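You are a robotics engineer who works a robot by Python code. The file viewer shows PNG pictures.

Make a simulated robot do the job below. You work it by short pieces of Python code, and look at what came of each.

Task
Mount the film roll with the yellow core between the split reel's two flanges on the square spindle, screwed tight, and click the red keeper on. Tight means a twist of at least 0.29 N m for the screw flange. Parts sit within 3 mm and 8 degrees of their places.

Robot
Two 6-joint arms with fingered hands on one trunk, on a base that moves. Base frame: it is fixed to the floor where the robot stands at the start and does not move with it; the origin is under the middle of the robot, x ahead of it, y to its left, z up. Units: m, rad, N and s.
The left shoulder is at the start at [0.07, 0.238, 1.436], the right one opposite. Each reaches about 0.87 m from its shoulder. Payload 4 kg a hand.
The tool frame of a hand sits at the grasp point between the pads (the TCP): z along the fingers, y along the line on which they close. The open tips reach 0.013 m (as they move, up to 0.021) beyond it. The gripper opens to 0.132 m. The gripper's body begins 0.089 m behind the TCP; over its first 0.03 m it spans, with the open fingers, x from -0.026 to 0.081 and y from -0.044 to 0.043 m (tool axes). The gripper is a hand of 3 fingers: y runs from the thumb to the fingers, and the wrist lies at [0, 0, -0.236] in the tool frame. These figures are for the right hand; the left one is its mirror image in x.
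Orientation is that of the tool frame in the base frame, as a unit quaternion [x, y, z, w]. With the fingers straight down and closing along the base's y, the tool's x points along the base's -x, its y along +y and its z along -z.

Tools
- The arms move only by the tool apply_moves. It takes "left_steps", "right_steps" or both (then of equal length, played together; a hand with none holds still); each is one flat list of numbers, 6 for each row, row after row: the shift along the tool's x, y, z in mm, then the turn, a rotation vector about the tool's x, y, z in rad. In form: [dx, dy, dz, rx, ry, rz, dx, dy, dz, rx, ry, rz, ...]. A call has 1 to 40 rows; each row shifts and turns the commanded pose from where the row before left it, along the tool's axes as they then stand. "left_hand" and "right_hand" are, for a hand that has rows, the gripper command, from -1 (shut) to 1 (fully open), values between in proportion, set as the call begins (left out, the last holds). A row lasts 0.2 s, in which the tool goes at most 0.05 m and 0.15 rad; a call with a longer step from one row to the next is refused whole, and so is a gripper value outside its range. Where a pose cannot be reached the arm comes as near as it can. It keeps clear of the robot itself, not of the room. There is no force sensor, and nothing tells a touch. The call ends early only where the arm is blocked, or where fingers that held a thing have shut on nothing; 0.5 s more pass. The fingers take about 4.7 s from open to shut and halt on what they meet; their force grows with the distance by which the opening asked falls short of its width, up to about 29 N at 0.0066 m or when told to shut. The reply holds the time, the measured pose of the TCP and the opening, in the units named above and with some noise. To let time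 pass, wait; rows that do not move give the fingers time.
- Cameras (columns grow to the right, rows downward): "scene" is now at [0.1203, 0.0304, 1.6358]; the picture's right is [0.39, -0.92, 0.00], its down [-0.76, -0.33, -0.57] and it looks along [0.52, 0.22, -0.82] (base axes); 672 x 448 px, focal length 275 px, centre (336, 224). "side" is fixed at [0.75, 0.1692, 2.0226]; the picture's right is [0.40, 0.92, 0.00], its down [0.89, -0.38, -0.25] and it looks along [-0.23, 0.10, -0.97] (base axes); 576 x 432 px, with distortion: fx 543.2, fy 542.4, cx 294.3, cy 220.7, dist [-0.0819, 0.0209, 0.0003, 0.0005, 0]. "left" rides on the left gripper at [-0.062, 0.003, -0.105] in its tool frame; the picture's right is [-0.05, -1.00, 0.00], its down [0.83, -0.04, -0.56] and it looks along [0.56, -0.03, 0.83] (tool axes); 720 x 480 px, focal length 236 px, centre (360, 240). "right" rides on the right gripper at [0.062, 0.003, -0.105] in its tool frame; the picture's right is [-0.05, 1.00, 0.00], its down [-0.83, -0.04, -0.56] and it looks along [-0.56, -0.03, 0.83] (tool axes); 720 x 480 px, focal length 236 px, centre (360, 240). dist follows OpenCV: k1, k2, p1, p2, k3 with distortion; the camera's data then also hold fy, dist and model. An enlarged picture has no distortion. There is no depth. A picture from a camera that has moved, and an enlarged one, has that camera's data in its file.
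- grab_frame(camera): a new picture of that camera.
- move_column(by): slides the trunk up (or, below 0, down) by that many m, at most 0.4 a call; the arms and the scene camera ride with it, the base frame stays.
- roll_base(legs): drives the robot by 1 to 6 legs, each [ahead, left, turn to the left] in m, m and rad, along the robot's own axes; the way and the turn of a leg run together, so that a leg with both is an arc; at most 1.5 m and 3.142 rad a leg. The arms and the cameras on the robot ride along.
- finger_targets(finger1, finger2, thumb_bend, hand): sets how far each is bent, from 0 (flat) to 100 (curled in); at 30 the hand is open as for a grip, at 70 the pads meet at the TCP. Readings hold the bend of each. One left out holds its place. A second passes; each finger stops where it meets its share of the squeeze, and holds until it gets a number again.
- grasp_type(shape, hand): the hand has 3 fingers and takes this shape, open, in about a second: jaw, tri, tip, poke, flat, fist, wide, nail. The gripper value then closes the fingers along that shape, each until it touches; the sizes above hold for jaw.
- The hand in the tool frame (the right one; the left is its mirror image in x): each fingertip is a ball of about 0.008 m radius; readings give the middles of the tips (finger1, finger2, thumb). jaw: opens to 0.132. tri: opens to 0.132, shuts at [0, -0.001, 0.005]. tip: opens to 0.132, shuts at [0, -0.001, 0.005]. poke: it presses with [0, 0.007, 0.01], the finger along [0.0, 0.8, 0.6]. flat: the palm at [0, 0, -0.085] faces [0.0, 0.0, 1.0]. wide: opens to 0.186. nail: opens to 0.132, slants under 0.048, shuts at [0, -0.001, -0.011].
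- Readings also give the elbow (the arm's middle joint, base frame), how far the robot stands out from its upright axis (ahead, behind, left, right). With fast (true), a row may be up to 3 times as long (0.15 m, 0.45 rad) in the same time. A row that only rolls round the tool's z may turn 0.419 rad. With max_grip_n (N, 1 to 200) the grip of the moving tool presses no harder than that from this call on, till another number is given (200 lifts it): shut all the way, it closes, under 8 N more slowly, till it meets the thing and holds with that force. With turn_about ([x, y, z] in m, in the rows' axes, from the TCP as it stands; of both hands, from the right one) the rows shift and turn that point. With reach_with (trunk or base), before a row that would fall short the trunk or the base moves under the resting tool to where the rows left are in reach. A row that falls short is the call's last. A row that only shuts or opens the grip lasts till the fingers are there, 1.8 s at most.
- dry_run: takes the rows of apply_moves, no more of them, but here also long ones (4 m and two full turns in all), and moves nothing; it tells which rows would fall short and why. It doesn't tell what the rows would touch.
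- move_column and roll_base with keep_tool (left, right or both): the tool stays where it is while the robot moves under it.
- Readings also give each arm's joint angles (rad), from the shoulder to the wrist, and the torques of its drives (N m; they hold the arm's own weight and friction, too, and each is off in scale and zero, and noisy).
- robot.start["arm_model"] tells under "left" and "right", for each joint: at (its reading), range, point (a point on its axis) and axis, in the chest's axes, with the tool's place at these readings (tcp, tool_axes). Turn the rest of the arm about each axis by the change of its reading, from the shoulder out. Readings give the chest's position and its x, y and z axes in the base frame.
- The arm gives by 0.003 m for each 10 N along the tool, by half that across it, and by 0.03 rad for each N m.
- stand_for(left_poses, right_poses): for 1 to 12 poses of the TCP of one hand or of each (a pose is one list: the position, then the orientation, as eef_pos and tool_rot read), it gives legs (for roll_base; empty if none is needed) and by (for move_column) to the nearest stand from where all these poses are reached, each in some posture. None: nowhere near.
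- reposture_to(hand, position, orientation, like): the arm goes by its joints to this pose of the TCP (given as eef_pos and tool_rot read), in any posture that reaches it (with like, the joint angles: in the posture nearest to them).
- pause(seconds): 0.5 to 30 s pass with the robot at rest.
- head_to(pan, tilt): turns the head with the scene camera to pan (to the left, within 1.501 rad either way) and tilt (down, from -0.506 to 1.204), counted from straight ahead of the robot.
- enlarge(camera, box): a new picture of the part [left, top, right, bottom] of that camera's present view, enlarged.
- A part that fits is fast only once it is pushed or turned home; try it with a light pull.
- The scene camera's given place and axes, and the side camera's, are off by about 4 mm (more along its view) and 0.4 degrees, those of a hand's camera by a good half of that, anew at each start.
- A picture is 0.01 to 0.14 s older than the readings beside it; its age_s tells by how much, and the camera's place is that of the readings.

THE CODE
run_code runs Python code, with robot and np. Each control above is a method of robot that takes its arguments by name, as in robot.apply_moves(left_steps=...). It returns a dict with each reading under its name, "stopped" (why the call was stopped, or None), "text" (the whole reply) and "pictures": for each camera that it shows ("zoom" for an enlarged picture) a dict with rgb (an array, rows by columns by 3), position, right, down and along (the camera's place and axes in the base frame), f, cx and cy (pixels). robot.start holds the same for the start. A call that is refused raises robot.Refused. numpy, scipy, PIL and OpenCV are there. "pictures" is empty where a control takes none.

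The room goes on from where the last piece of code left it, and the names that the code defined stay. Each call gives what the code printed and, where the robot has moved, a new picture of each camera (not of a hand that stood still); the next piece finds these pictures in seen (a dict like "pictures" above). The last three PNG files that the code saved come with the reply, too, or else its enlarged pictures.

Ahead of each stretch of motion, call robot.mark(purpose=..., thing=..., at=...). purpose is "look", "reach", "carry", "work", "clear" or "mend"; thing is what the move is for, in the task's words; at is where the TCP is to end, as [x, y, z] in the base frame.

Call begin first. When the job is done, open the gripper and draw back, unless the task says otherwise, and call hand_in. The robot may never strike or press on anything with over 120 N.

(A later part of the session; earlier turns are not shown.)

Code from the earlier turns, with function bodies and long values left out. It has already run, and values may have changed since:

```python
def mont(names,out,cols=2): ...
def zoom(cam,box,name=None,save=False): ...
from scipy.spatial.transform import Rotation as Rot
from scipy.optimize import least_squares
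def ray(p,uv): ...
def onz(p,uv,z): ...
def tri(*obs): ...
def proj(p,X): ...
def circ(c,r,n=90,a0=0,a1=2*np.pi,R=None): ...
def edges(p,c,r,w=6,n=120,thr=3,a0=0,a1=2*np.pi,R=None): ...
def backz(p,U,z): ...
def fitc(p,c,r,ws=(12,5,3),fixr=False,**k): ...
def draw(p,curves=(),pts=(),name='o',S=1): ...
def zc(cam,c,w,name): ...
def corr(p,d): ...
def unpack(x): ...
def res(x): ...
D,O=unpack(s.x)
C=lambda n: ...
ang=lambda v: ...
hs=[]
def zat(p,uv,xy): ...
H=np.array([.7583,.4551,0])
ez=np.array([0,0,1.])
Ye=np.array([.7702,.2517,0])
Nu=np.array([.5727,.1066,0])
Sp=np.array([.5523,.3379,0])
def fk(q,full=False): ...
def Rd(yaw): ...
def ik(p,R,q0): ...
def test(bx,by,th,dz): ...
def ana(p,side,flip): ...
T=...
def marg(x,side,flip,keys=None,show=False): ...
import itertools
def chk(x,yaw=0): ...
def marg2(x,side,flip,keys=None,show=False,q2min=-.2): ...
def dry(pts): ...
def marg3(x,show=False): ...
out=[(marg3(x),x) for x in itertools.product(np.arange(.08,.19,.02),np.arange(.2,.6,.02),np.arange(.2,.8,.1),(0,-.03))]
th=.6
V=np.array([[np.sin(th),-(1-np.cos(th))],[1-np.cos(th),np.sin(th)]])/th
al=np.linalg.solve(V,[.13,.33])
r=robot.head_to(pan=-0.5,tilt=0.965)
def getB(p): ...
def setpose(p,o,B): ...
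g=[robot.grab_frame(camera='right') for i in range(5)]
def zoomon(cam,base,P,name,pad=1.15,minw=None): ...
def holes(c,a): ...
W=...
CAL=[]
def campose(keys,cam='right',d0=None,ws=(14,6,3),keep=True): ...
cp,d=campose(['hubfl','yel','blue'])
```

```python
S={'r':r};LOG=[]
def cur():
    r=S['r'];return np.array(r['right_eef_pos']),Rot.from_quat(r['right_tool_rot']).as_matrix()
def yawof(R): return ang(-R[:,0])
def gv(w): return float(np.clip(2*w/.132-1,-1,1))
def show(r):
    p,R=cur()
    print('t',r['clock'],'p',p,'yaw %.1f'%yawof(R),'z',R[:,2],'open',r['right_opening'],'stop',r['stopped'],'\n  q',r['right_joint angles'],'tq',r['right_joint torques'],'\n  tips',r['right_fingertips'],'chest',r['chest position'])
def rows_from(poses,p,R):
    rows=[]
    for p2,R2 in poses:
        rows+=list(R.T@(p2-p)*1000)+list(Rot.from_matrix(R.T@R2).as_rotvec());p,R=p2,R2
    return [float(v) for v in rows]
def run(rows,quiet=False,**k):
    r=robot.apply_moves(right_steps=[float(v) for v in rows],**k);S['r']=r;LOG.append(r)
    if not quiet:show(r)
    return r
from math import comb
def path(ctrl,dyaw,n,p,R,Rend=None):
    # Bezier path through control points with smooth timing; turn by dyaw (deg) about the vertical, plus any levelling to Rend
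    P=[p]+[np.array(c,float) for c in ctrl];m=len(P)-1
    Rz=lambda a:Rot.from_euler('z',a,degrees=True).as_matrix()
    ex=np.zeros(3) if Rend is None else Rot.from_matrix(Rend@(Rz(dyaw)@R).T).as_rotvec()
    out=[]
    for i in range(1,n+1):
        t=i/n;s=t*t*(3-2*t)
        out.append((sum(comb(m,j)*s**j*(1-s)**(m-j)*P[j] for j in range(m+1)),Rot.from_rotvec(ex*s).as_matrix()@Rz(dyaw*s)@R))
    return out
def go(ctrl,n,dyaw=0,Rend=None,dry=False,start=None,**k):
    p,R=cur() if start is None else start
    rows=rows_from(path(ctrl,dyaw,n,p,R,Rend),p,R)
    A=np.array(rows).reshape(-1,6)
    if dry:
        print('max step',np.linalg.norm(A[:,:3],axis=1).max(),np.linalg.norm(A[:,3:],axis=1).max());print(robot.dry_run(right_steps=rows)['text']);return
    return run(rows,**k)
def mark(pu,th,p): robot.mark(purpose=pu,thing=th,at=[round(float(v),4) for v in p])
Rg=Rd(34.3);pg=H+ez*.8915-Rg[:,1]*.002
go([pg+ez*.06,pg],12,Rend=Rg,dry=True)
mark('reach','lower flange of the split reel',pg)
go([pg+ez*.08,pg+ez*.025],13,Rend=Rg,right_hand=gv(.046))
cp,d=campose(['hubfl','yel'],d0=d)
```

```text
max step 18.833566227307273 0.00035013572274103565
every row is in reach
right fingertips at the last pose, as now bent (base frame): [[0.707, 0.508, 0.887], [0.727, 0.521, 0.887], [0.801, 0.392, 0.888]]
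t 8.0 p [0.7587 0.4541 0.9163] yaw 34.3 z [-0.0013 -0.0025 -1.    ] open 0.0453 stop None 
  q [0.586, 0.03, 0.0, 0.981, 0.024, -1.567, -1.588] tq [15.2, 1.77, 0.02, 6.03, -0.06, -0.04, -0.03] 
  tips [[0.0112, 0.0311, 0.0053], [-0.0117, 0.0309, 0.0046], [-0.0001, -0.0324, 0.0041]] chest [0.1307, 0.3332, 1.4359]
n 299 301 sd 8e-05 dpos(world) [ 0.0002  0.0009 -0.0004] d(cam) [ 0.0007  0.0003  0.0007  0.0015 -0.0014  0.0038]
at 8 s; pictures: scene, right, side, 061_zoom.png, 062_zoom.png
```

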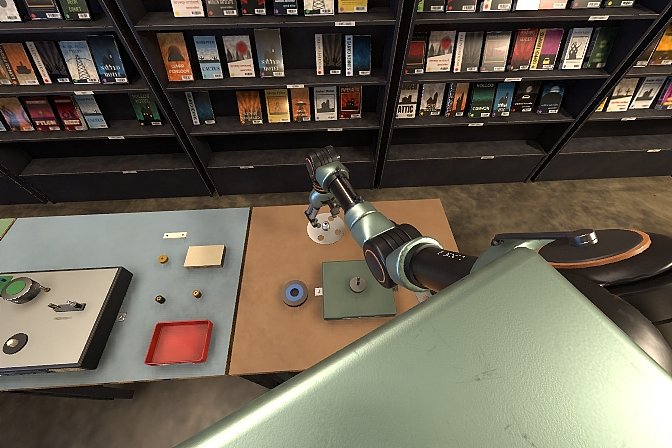

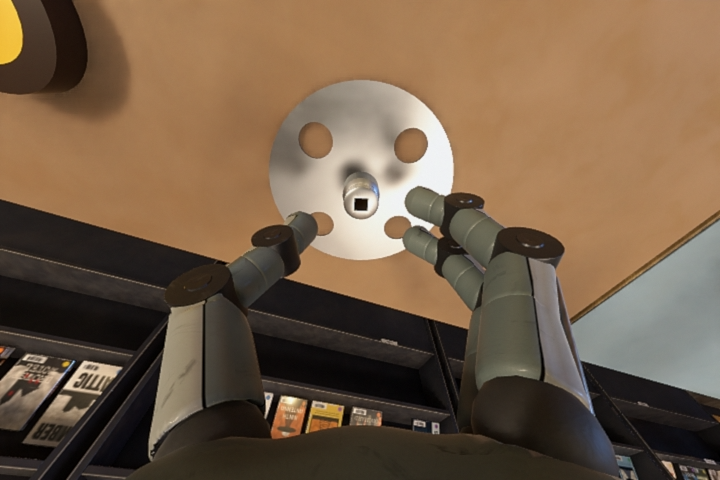

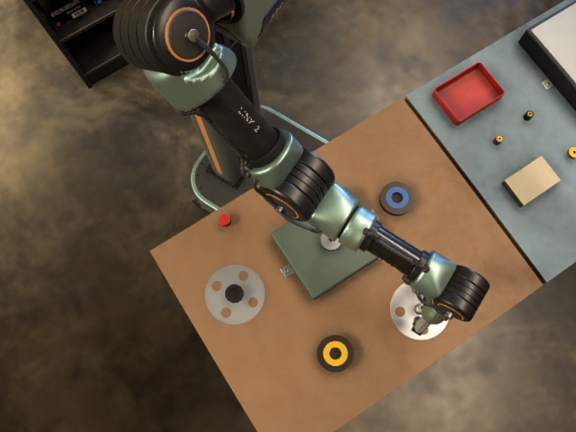

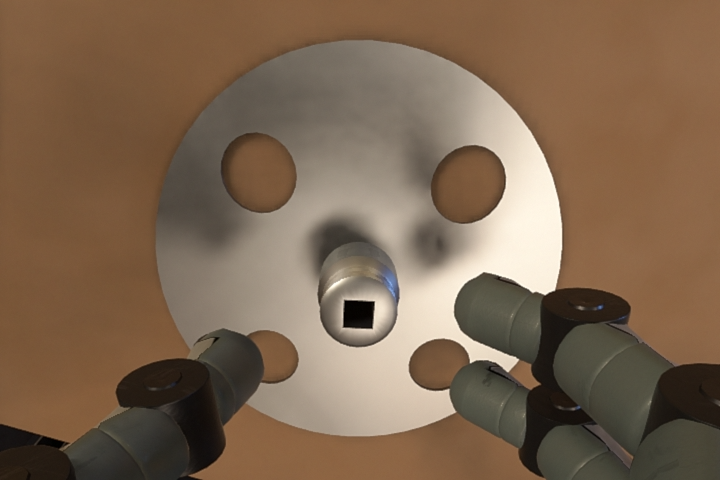

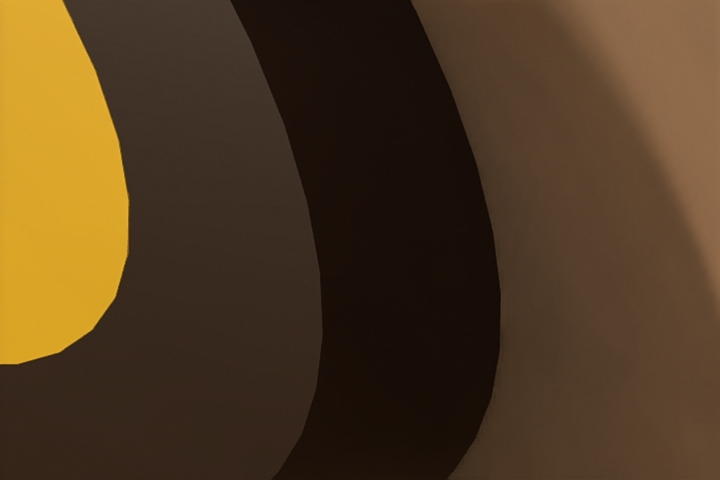

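```python
p,R=cur()
raw=robot.grab_frame(camera='right')['pictures']['right']
print(R.T@(raw['position']-p));Bct=R.T@getB(raw);oct_=R.T@(raw['position']-p);print(Bct)
def sph(p,c,r):
    v=c-p['position'];dd=np.linalg.norm(v);v/=dd;a=np.cross(v,[1,0,0]);a/=np.linalg.norm(a);b=np.cross(v,a)
    return circ(c,r/np.sqrt(1-(r/dd)**2),R=np.stack([a,b,v],1))
z=zc('right',(365,220),180,'tips');z=setpose(z,cp['position'],getB(cp))
draw(z,[sph(z,p+R@np.array(t),.008) for t in S['r']['right_fingertips']],name='o',S=2);mont(['o'],'m1',1)
```

```text
[ 0.0627  0.0032 -0.1052]
[[-0.0499 -0.8301 -0.5554]
 [ 0.9988 -0.0406 -0.0291]
 [ 0.0016 -0.5561  0.8311]]
at 8 s; pictures: m1.png
```

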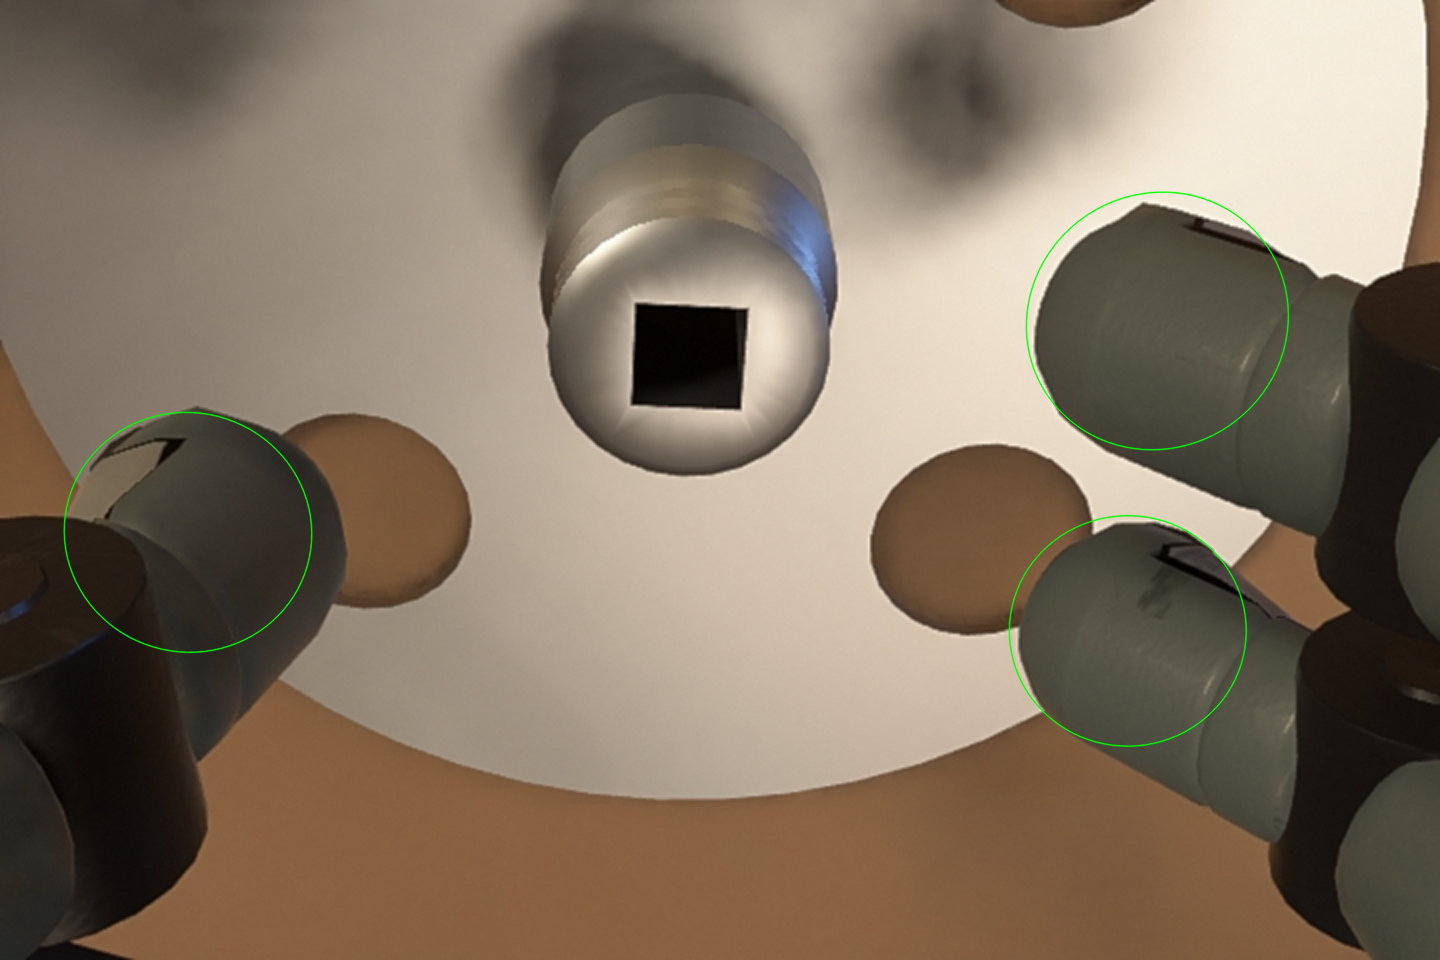

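```python
pg=H+ez*.8772-Rg[:,1]*.0018-np.array([.0002,.0007,0])
mark('reach','lower flange of the split reel',pg)
go([pg],5,Rend=Rg,right_hand=gv(.038))
run([0]*6,right_hand=-1,max_grip_n=14)
zc('right',(362,215),300,'hold');mont(['hold'],'m1',1)
```

```text
t 9.4 p [0.76   0.4524 0.8778] yaw 34.3 z [-0.0013 -0.0025 -1.    ] open 0.0365 stop None 
  q [0.618, 0.031, 0.0, 0.806, 0.024, -1.422, -1.593] tq [15.26, 0.8, 0.18, 5.83, -0.17, -0.04, 0.03] 
  tips [[0.0118, 0.0267, 0.0049], [-0.0117, 0.0271, 0.0048], [0.0004, -0.0282, 0.0038]] chest [0.1308, 0.3333, 1.4359]
t 10.9 p [0.7599 0.4524 0.8776] yaw 34.3 z [-0.0013 -0.0025 -1.    ] open 0.0169 stop None 
  q [0.616, 0.031, 0.0, 0.806, 0.026, -1.422, -1.593] tq [15.51, 1.42, 0.21, 6.05, -0.11, -0.04, -0.02] 
  tips [[0.0123, 0.0166, 0.0044], [-0.012, 0.0169, 0.0059], [0.0007, -0.0143, 0.0035]] chest [0.1309, 0.3332, 1.4359]
at 11 s; pictures: scene, right, side, m1.png
```

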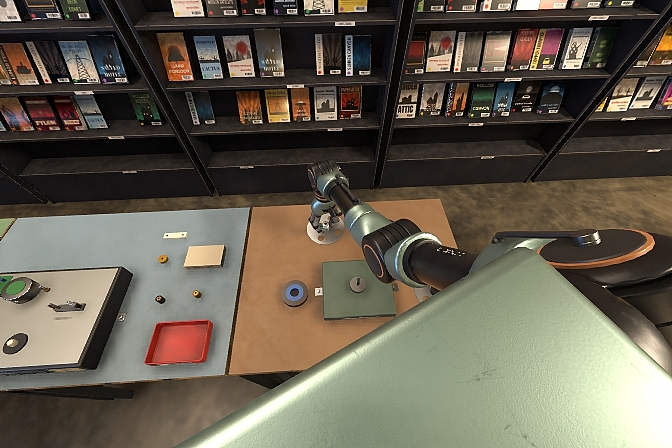

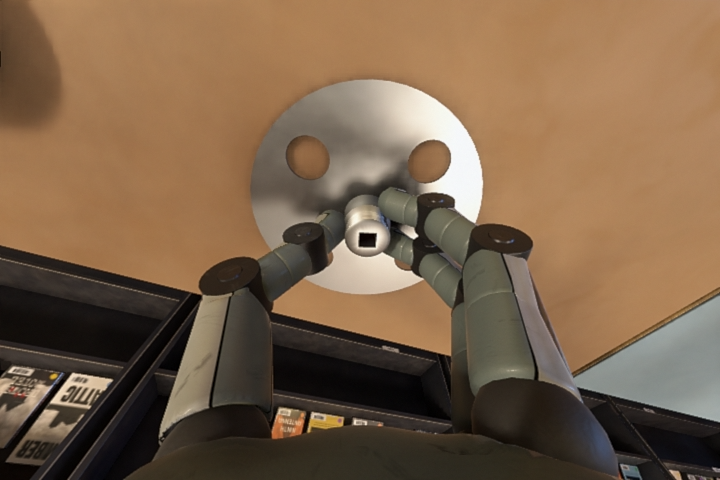

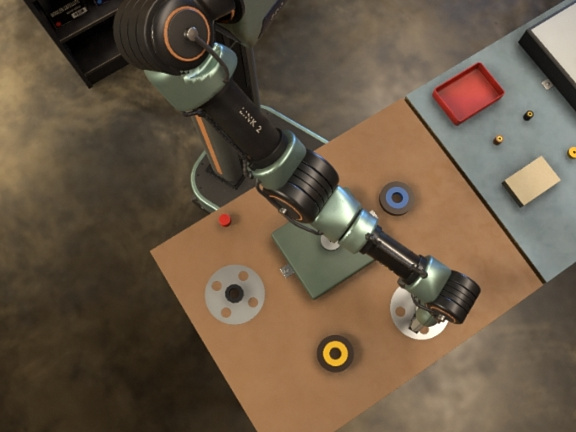

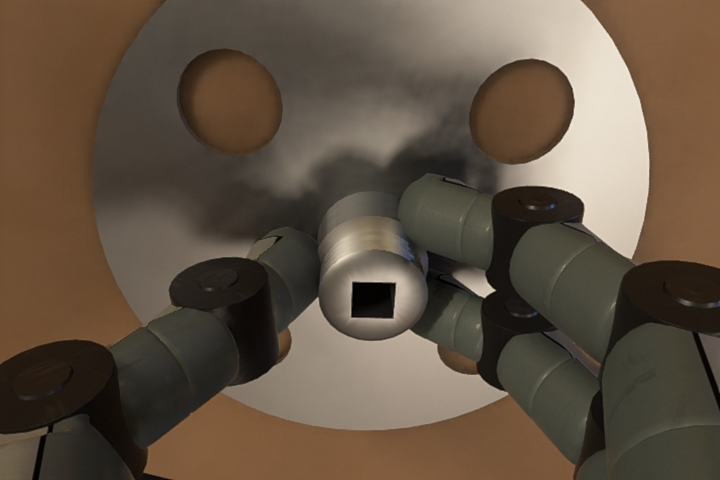

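```python
mark('carry','lower flange of the split reel',Sp+ez*.92)
r=robot.move_column(by=.05);S['r']=r;show(r)
def tocam(p,t,Ro):
    # camera expressed in object's frame
    return setpose(p,Ro.T@(p['position']-t),Ro.T@getB(p))
def objpose(cp,model,t,Ro,ws=(16,8,4,3),name='obj',cam='right',fixyaw=False,thr=6):
    z=zoomon(cam,cp,circ(*model[0])@Ro.T+t,'z_'+name,pad=1.08);z=setpose(z,cp['position'],getB(cp))
    for w in ws:
        q=tocam(z,t,Ro);E=[(c,r,edges(q,c,r,w,n=160 if r>.015 else 60,thr=thr)) for c,r in model]
        def f(x):
            q=tocam(z,t+x[:3],Ro@Rot.from_rotvec(x[3:]).as_matrix())
            return np.r_[np.concatenate([np.linalg.norm(backz(q,U,c[2])[:,:2]-c[:2],axis=1)-r for c,r,U in E if len(U)]),x[5]*(.1 if fixyaw else 1e-5)]
        s=least_squares(f,np.zeros(6),loss='cauchy',f_scale=.0002*w/4,x_scale=1e-3)
        t=t+s.x[:3];Ro=Ro@Rot.from_rotvec(s.x[3:]).as_matrix()
    ok=abs(s.fun)<.0004
    print(name,'n',ok.sum(),len(ok),'sd',s.fun[ok].std().round(5),'t',t,'axis',Ro[:,2],'yaw %.2f'%ang(Ro[:,0]))
    draw(tocam(z,t,Ro),[circ(c,r) for c,r in model],name='o_'+name)
    return t,Ro
Rz=lambda a:Rot.from_euler('z',a,degrees=True).as_matrix()
M_hub=[(ez*.002,.06395)]+[(h,.01084) for h in holes(ez*.002,45)]+[(ez*.028,.0107)]
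def camnow():return corr(robot.grab_frame(camera='right')['pictures']['right'],d)
cp=camnow()
t,Ro=objpose(cp,M_hub,H+ez*.91,Rz(28.25))
inc=(getB(cp).T@(t-cp['position']),getB(cp).T@Ro)
p,R=cur();print('in tool',R.T@(t-p))
mont(['o_obj'],'m1',1)
```

```text
t 12.1 p [0.7606 0.454  0.927 ] yaw 34.3 z [-0.0013 -0.0025 -1.    ] open 0.0169 stop None 
  q [0.616, 0.031, 0.0, 0.806, 0.024, -1.422, -1.592] tq [15.66, 0.88, 0.17, 5.95, -0.14, -0.09, 0.0] 
  tips [[0.0123, 0.0166, 0.0044], [-0.012, 0.0169, 0.0059], [0.0007, -0.0143, 0.0035]] chest [0.1318, 0.3333, 1.4852]
obj n 310 343 sd 0.00013 t [0.7587 0.456  0.9087] axis [-0.0085  0.0072  0.9999] yaw 29.34
in tool [0.0004 0.0028 0.0183]
at 12 s; pictures: scene, right, left, side, m1.png
```

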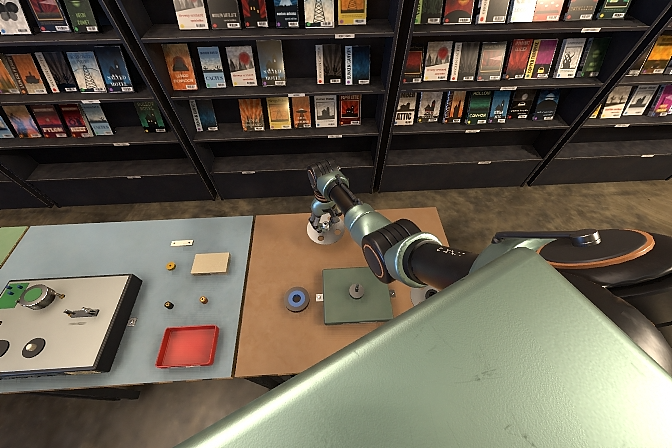

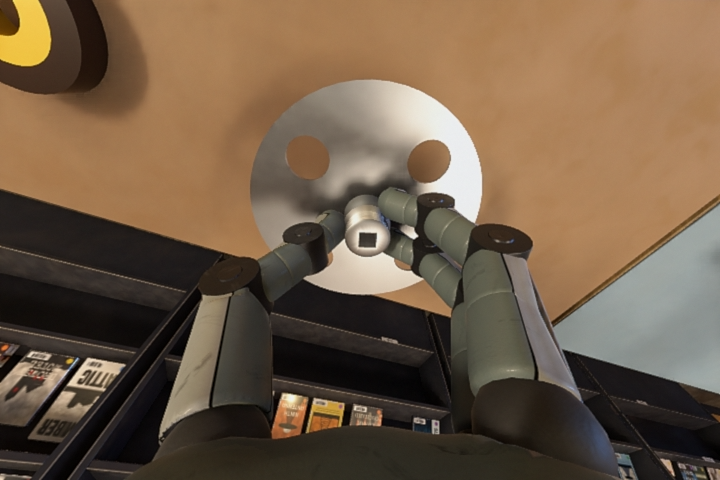

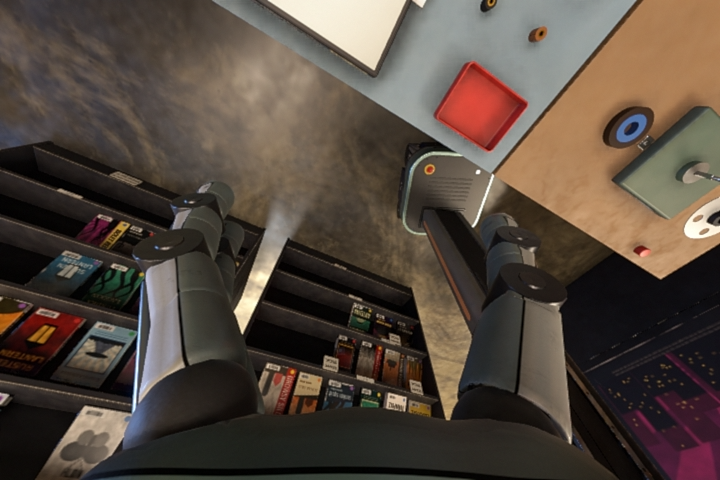

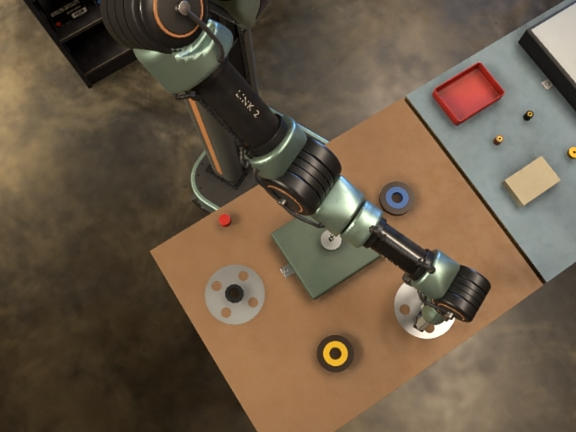

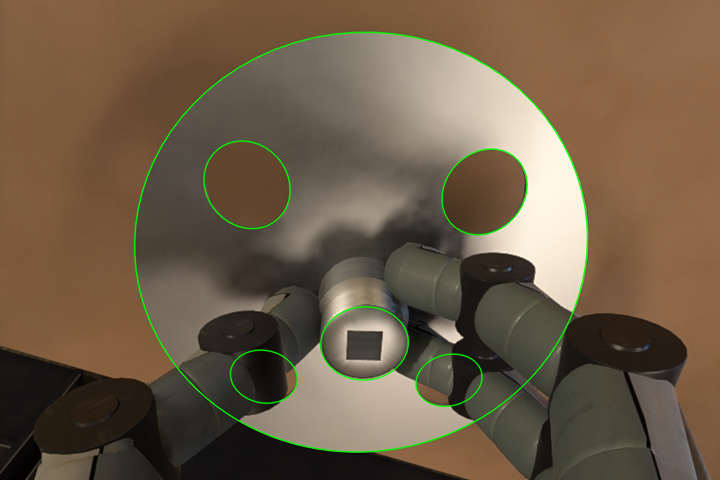

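```python
def tool_for(t,Ro,tt,Rt):
    p,R=cur();dR=Rt@Ro.T
    return tt+dR@(p-t),dR@R
pt,Rt=tool_for(t,Ro,Sp+ez*.961,Rz(9.8))
p,R=cur()
ctrl=[np.r_[p[:2],1.0],np.r_[pt[:2],1.01],pt]
go(ctrl,12,dyaw=yawof(Rt)-yawof(R),Rend=Rt,dry=True)
mark('carry','lower flange of the split reel',pt-ez*.059)
go(ctrl,12,dyaw=yawof(Rt)-yawof(R),Rend=Rt)
cp,d2=campose(['yel','blue','nutfl'],d0=d)
t,Ro=objpose(cp,M_hub,cp['position']+getB(cp)@inc[0],getB(cp)@inc[1])
print('err',t-Sp)
mont(['o_obj','o_yel','o_blue','o_nutfl'],'m1')
```

```text
max step 44.214408904440674 0.042253740872702734
every row is in reach
right fingertips at the last pose, as now bent (base frame): [[0.537, 0.347, 0.974], [0.56, 0.353, 0.974], [0.557, 0.319, 0.974]]
t 14.9 p [0.5536 0.3319 0.9773] yaw 15.1 z [-0.0053  0.0094 -0.9999] open 0.0169 stop None 
  q [-0.197, 0.021, 0.0, 2.021, 0.033, -1.82, -1.22] tq [5.45, 1.39, 0.15, 5.85, -0.07, 0.01, -0.06] 
  tips [[0.0123, 0.0166, 0.0044], [-0.012, 0.0169, 0.0059], [0.0007, -0.0143, 0.0035]] chest [0.1307, 0.3317, 1.4845]
n 276 276 sd 7e-05 dpos(world) [-0.0014  0.0002 -0.0021] d(cam) [ 0.0004 -0.0022  0.001   0.0002 -0.0014  0.0038]
obj n 306 323 sd 0.00011 t [0.553  0.3358 0.9603] axis [-0.0021 -0.0024  1.    ] yaw 10.07
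err [ 0.0007 -0.0021  0.9603]
at 15 s; pictures: scene, right, side, m1.png
```

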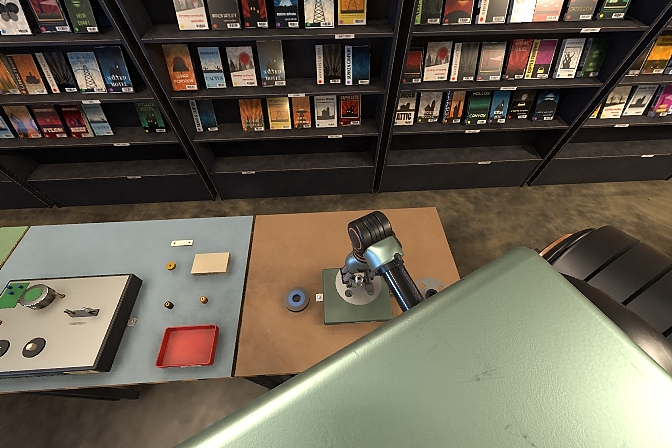

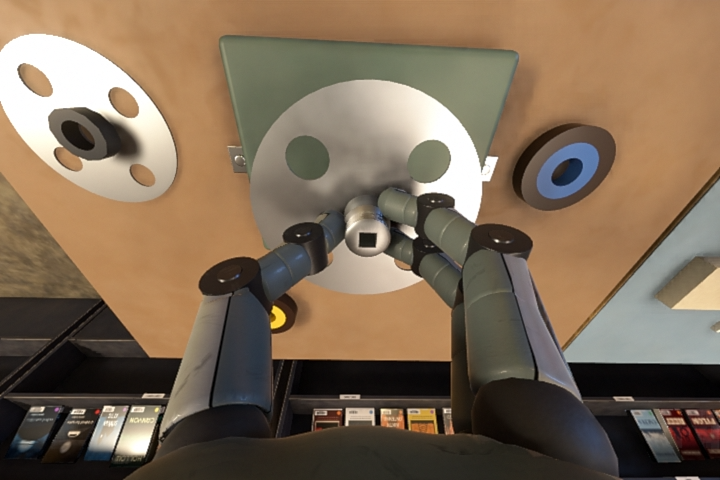

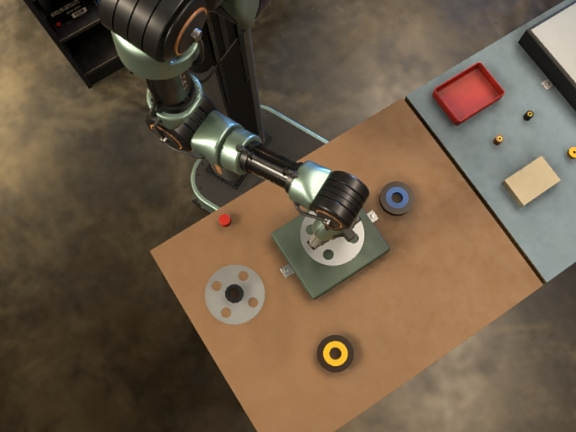

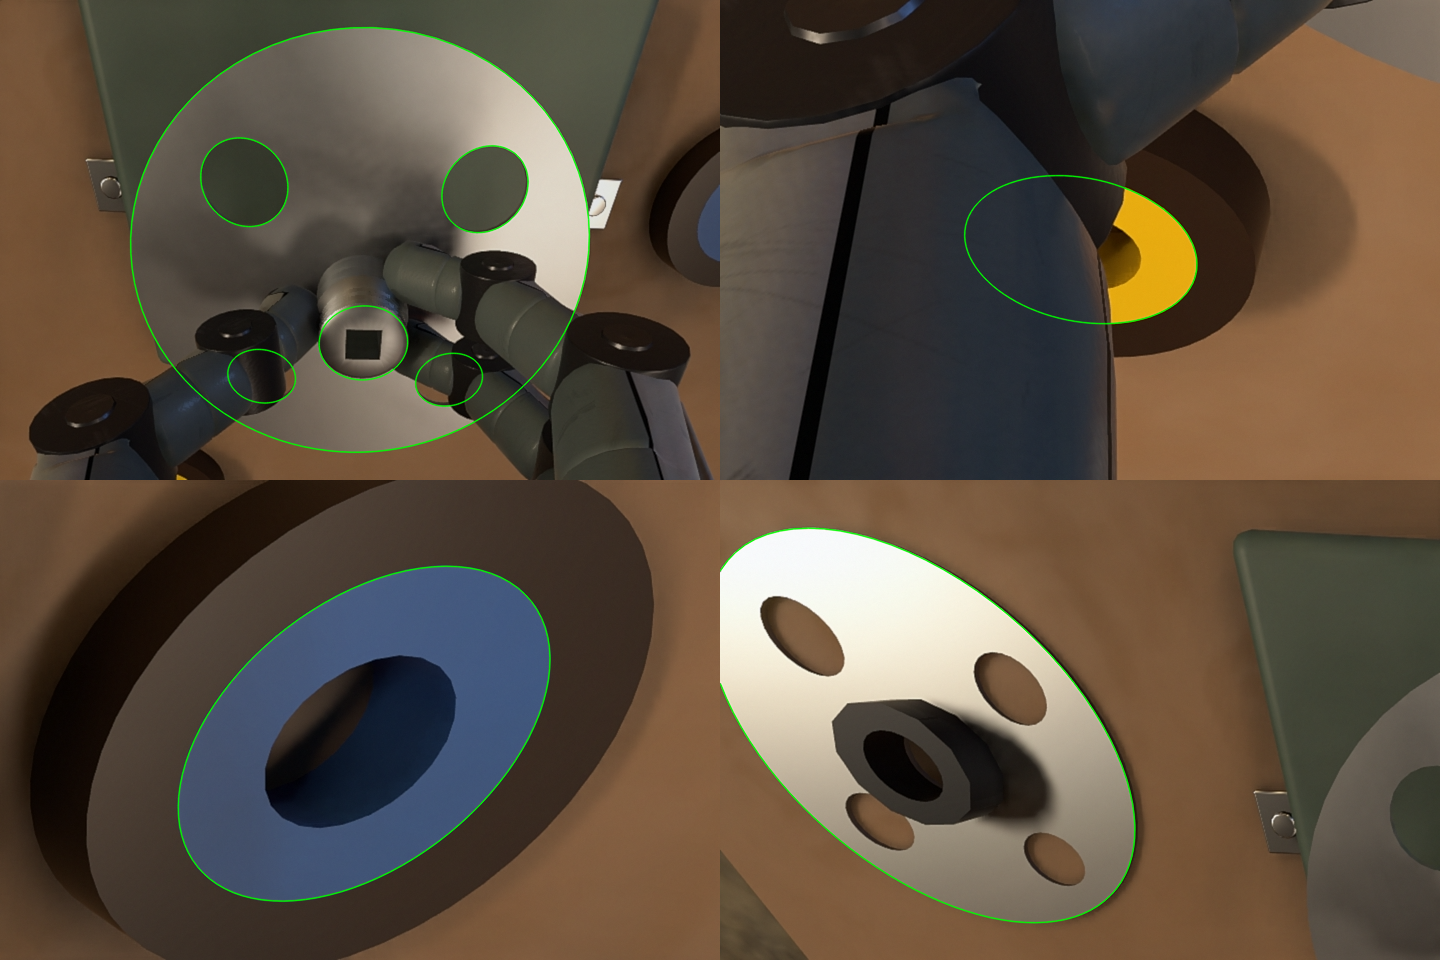

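```python
def meas(model,keys=('yel','blue','nutfl'),**k):
    global cp,d2,t,Ro,inc
    cp,d2=campose(keys,d0=d2)
    t,Ro=objpose(cp,model,cp['position']+getB(cp)@inc[0],getB(cp)@inc[1],**k)
    new=(getB(cp).T@(t-cp['position']),getB(cp).T@Ro)
    print('  err',t-Sp,'slip',getB(cp)@(new[0]-inc[0]));inc=new
meas(M_hub)
# cross-check with the fixed side camera
z=corr(zc('side',(332,235),84,'dchk'),D['d']);print('side',fitc(z,t+ez*.002,.06395,fixr=True,ws=(8,4,3))[0]-Sp)
def rel(dp,n=3,dR=None,about=None,smooth=True,**k):
    p,R=cur();dR=np.eye(3) if dR is None else dR;c=p if about is None else about;rv=Rot.from_matrix(dR).as_rotvec();poses=[]
    for i in range(1,n+1):
        s=i/n;s=s*s*(3-2*s) if smooth else s;Q=Rot.from_rotvec(rv*s).as_matrix();poses.append((c+Q@(p-c)+np.array(dp)*s,Q@R))
    return run(rows_from(poses,p,R),**k)
rel(Sp+ez*.953-t,3,dR=Rz(9.8)@Ro.T,about=t)
import time;time.sleep(.5)
meas(M_hub)
z=corr(zc('side',(332,235),84,'dchk'),D['d']);print('side',fitc(z,t+ez*.002,.06395,fixr=True,ws=(8,4,3))[0]-Sp)
mont(['o_obj','dchk'],'m1')
```

```text
n 276 276 sd 7e-05 dpos(world) [-0.0014  0.0002 -0.002 ] d(cam) [ 0.0005 -0.0022  0.001   0.0002 -0.0015  0.0037]
obj n 309 331 sd 0.00011 t [0.5529 0.3359 0.9603] axis [-0.0021 -0.0022  1.    ] yaw 10.07
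  err [ 0.0006 -0.002   0.9603] slip [0.     0.     0.0001]
side [ 0.0008 -0.0019  0.9623]
t 16.0 p [0.551  0.3352 0.9707] yaw 14.5 z [-0.0052  0.0094 -0.9999] open 0.0169 stop None 
  q [-0.201, 0.0, 0.0, 2.004, 0.012, -1.803, -1.222] tq [5.45, 0.57, 0.08, 5.94, -0.18, 0.08, -0.05] 
  tips [[0.0123, 0.0166, 0.0044], [-0.012, 0.0169, 0.0059], [0.0007, -0.0143, 0.0035]] chest [0.1306, 0.3316, 1.4845]
n 264 264 sd 7e-05 dpos(world) [-0.0003  0.0003 -0.0001] d(cam) [ 0.0003 -0.0002 -0.0001 -0.     -0.0017  0.0031]
obj n 313 331 sd 0.00011 t [0.5505 0.3389 0.9544] axis [-0.0021 -0.0004  1.    ] yaw 9.61
  err [-0.0018  0.001   0.9544] slip [ 0. -0. -0.]
side [-0.0016  0.0009  0.9564]
at 16 s; pictures: scene, right, side, m1.png
```

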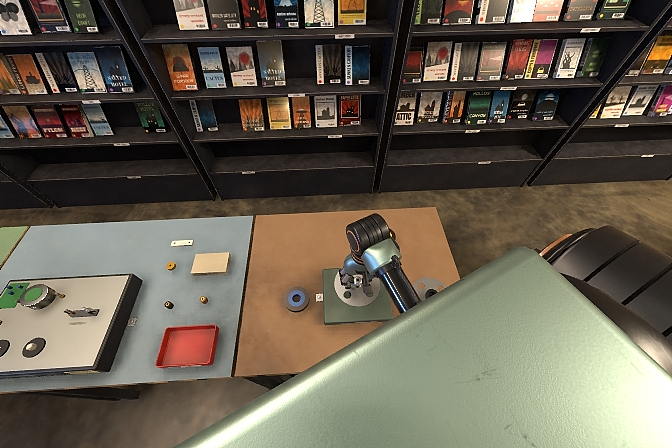

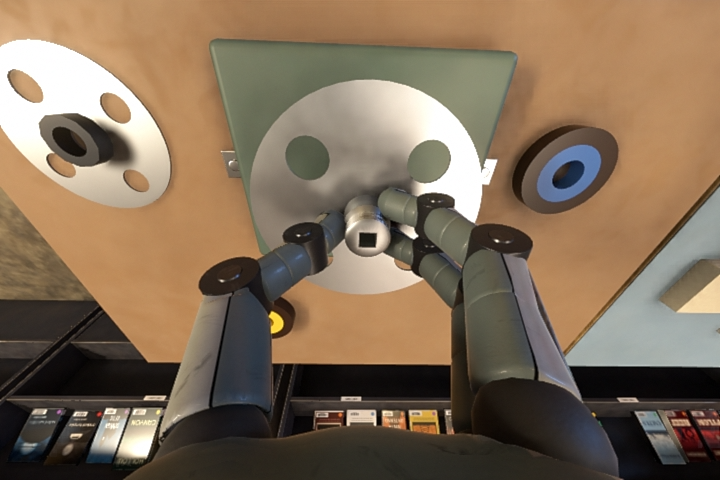

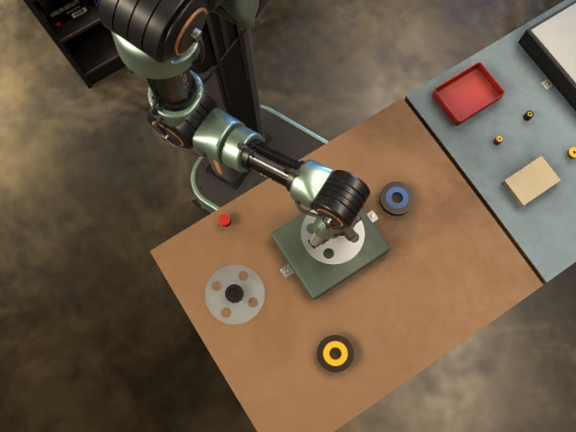

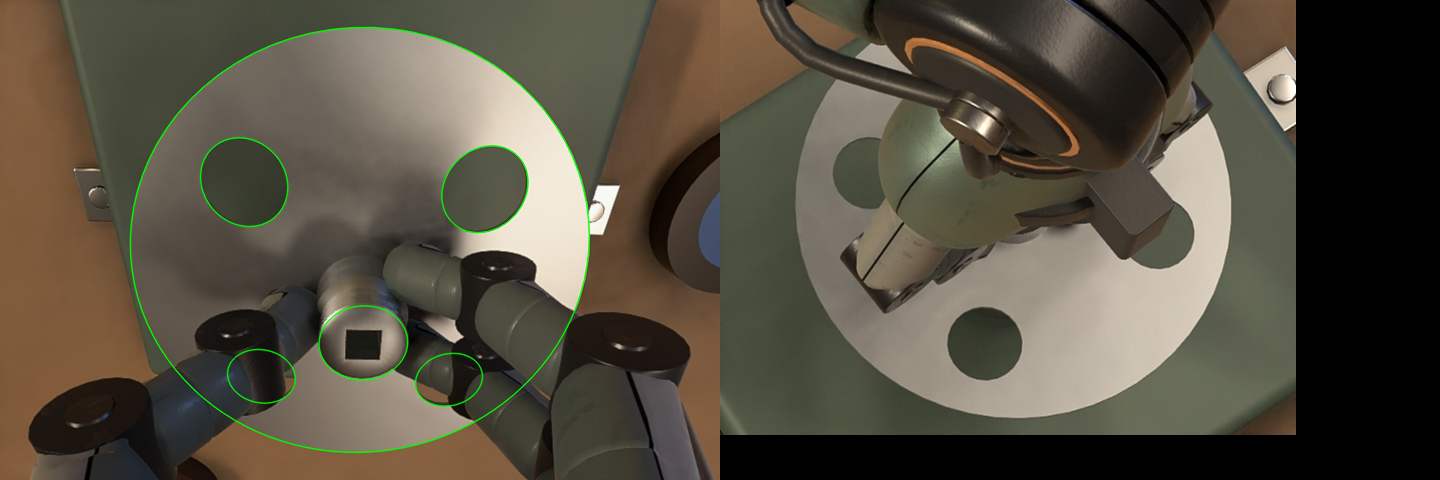

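```python
def sidechk(t,h=.002,r=.06395):
    z=corr(zc('side',(332,237),84,'dchk'),D['d']);print('  side',fitc(z,t+ez*h,r,fixr=True,ws=(8,4,3))[0]-Sp)
rel([.0016,-.0009,-.003],2)
meas(M_hub);sidechk(t);mont(['o_obj','dchk'],'m1')
```

```text
t 16.5 p [0.5542 0.3334 0.968 ] yaw 14.5 z [-0.0052  0.0094 -0.9999] open 0.0169 stop None 
  q [-0.199, 0.01, 0.0, 1.993, 0.023, -1.792, -1.216] tq [4.56, 1.17, 0.07, 6.0, 0.0, 0.11, 0.03] 
  tips [[0.0123, 0.0166, 0.0044], [-0.012, 0.0169, 0.0059], [0.0007, -0.0143, 0.0035]] chest [0.1308, 0.3317, 1.4845]
n 262 262 sd 6e-05 dpos(world) [0.0001 0.0002 0.0001] d(cam) [ 0.0002  0.0002  0.     -0.     -0.0008  0.0039]
obj n 310 331 sd 0.00011 t [0.5526 0.3377 0.9512] axis [-0.0022 -0.0005  1.    ] yaw 9.61
  err [ 0.0003 -0.0002  0.9512] slip [ 0. -0.  0.]
  side [ 0.0004 -0.      0.9532]
at 17 s; pictures: scene, right, side, m1.png
```

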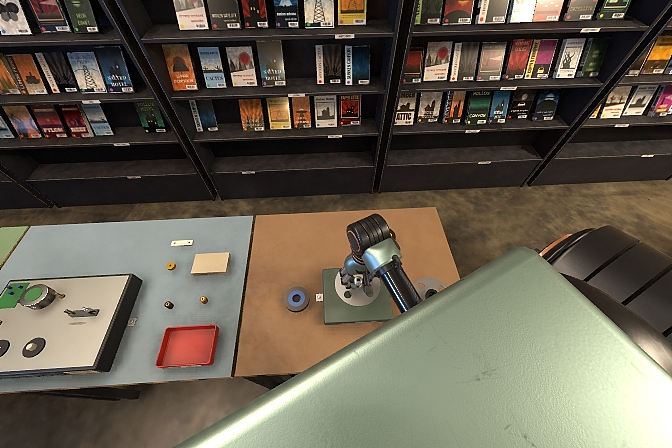

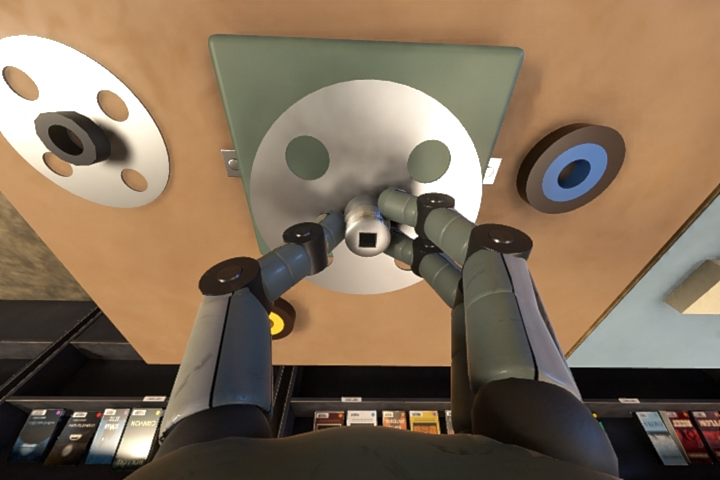

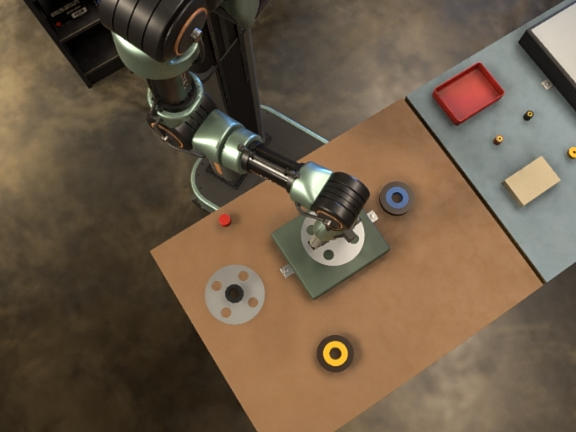

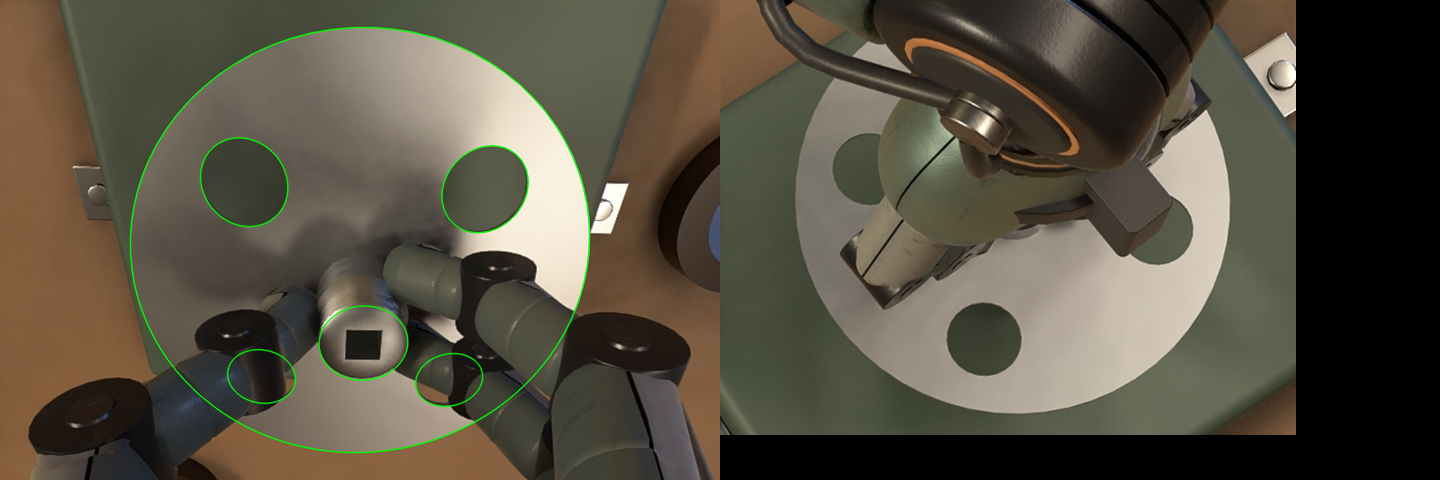

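```python
rel([-.0002,.0001,-.009],4)
meas(M_hub);sidechk(t)
if abs(t[2]-.9422)<.0015 and Ro[2,2]>.9997:
    rel([0,0,-.018],6)
    meas(M_hub);sidechk(t)
mont(['o_obj','dchk'],'m1')
```

```text
t 17.7 p [0.5529 0.3344 0.9588] yaw 14.5 z [-0.0052  0.0094 -0.9999] open 0.0169 stop None 
  q [-0.202, 0.01, 0.0, 1.965, 0.023, -1.761, -1.218] tq [4.57, 0.46, 0.11, 6.02, -0.18, 0.08, -0.04] 
  tips [[0.0123, 0.0166, 0.0044], [-0.012, 0.0169, 0.0059], [0.0007, -0.0143, 0.0035]] chest [0.1307, 0.3317, 1.4845]
n 249 250 sd 6e-05 dpos(world) [-0.0009  0.0001 -0.    ] d(cam) [ 0.0003 -0.0007 -0.0005  0.0003 -0.0006  0.0013]
obj n 317 334 sd 0.00012 t [0.5525 0.3377 0.9416] axis [-0.001   0.0007  1.    ] yaw 9.70
  err [ 0.0002 -0.0002  0.9416] slip [-0. -0.  0.]
  side [ 0.0003 -0.0001  0.9436]
t 19.4 p [0.5545 0.3335 0.9419] yaw 14.5 z [-0.0052  0.0094 -0.9999] open 0.0168 stop None 
  q [-0.204, 0.009, 0.0, 1.913, 0.021, -1.709, -1.22] tq [5.07, 1.54, 0.16, 6.36, -0.19, 0.32, 0.01] 
  tips [[0.0123, 0.0166, 0.0044], [-0.012, 0.0169, 0.0059], [0.0007, -0.0143, 0.0035]] chest [0.1304, 0.3317, 1.4845]
n 228 229 sd 7e-05 dpos(world) [-0.0003  0.0004  0.0003] d(cam) [ 0.0005 -0.     -0.0004  0.0008 -0.0008  0.0021]
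obj n 310 333 sd 0.0001 t [0.5525 0.3382 0.9246] axis [0.0081 0.0074 0.9999] yaw 9.79
  err [0.0002 0.0003 0.9246] slip [-0.0002  0.      0.    ]
  side [0.0004 0.0003 0.9266]
at 19 s; pictures: scene, right, side, m1.png
```

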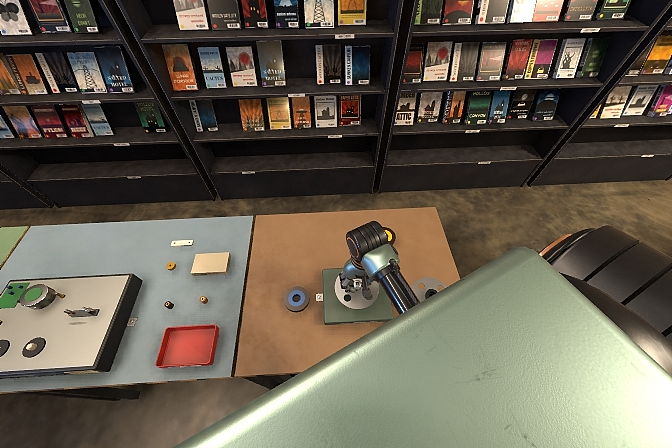

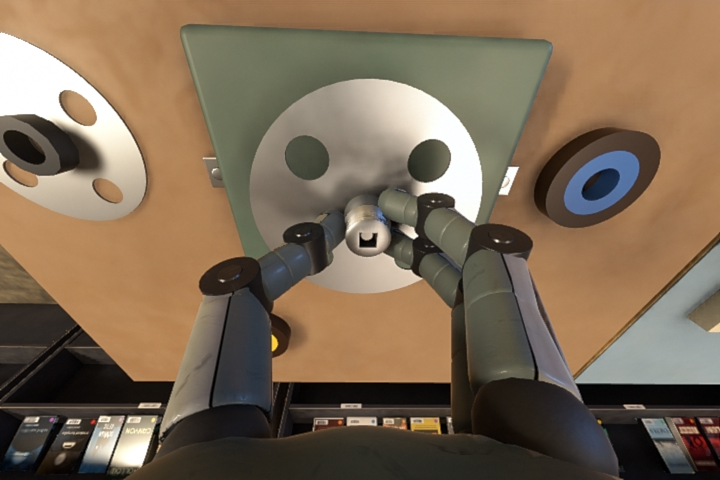

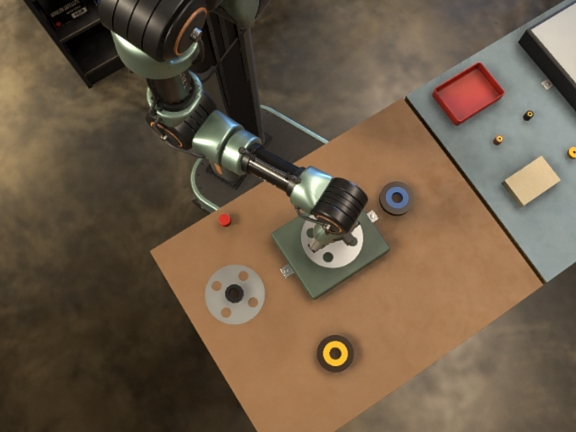

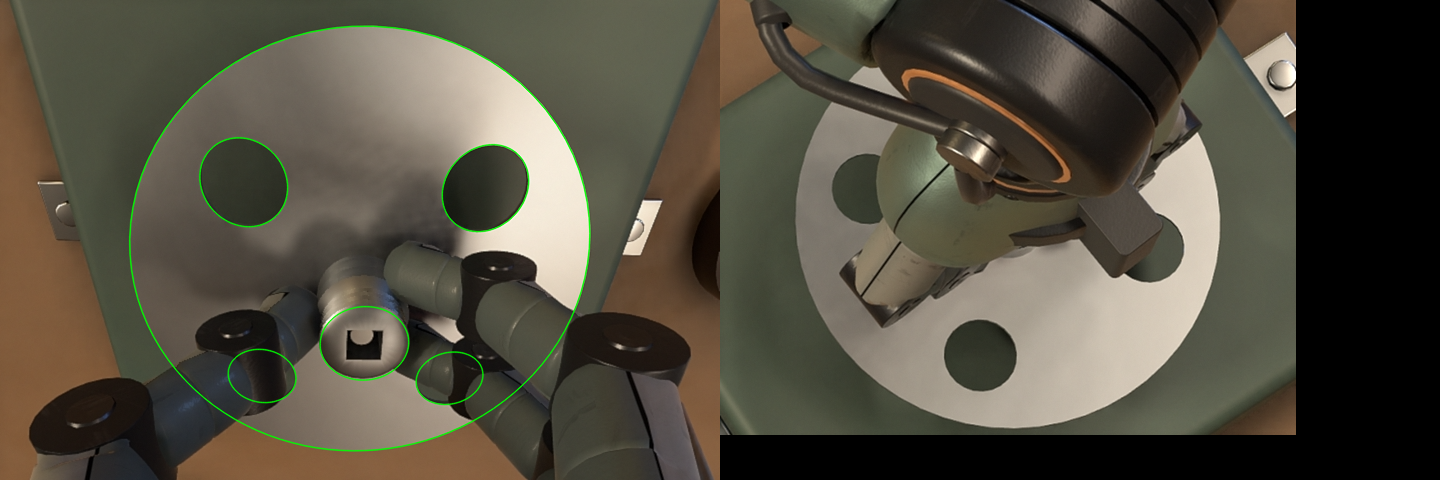

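```python
rel([-.0006,-.0005,-.0232],7)
meas(M_hub);sidechk(t)
mont(['o_obj','dchk'],'m1')
```

```text
t 21.2 p [0.5528 0.3326 0.919 ] yaw 14.5 z [-0.0032  0.0097 -0.9999] open 0.0177 stop None 
  q [-0.204, 0.009, 0.0, 1.84, 0.021, -1.634, -1.222] tq [4.96, 1.21, 0.21, 4.94, 0.0, 0.25, 0.0] 
  tips [[0.0123, 0.0166, 0.0044], [-0.0119, 0.016, 0.0055], [-0.0006, -0.0161, 0.0045]] chest [0.1295, 0.3324, 1.4858]
n 197 200 sd 8e-05 dpos(world) [ 0.0001 -0.0002 -0.0005] d(cam) [-0.0002 -0.0003  0.0005  0.0009  0.0001  0.003 ]
obj n 316 335 sd 0.00011 t [0.5526 0.3375 0.902 ] axis [-0.0011 -0.0011  1.    ] yaw 9.94
  err [ 0.0003 -0.0004  0.902 ] slip [ 0.0002 -0.0003  0.0005]
  side [ 0.0004 -0.0003  0.904 ]
at 21 s; pictures: scene, right, side, m1.png
```

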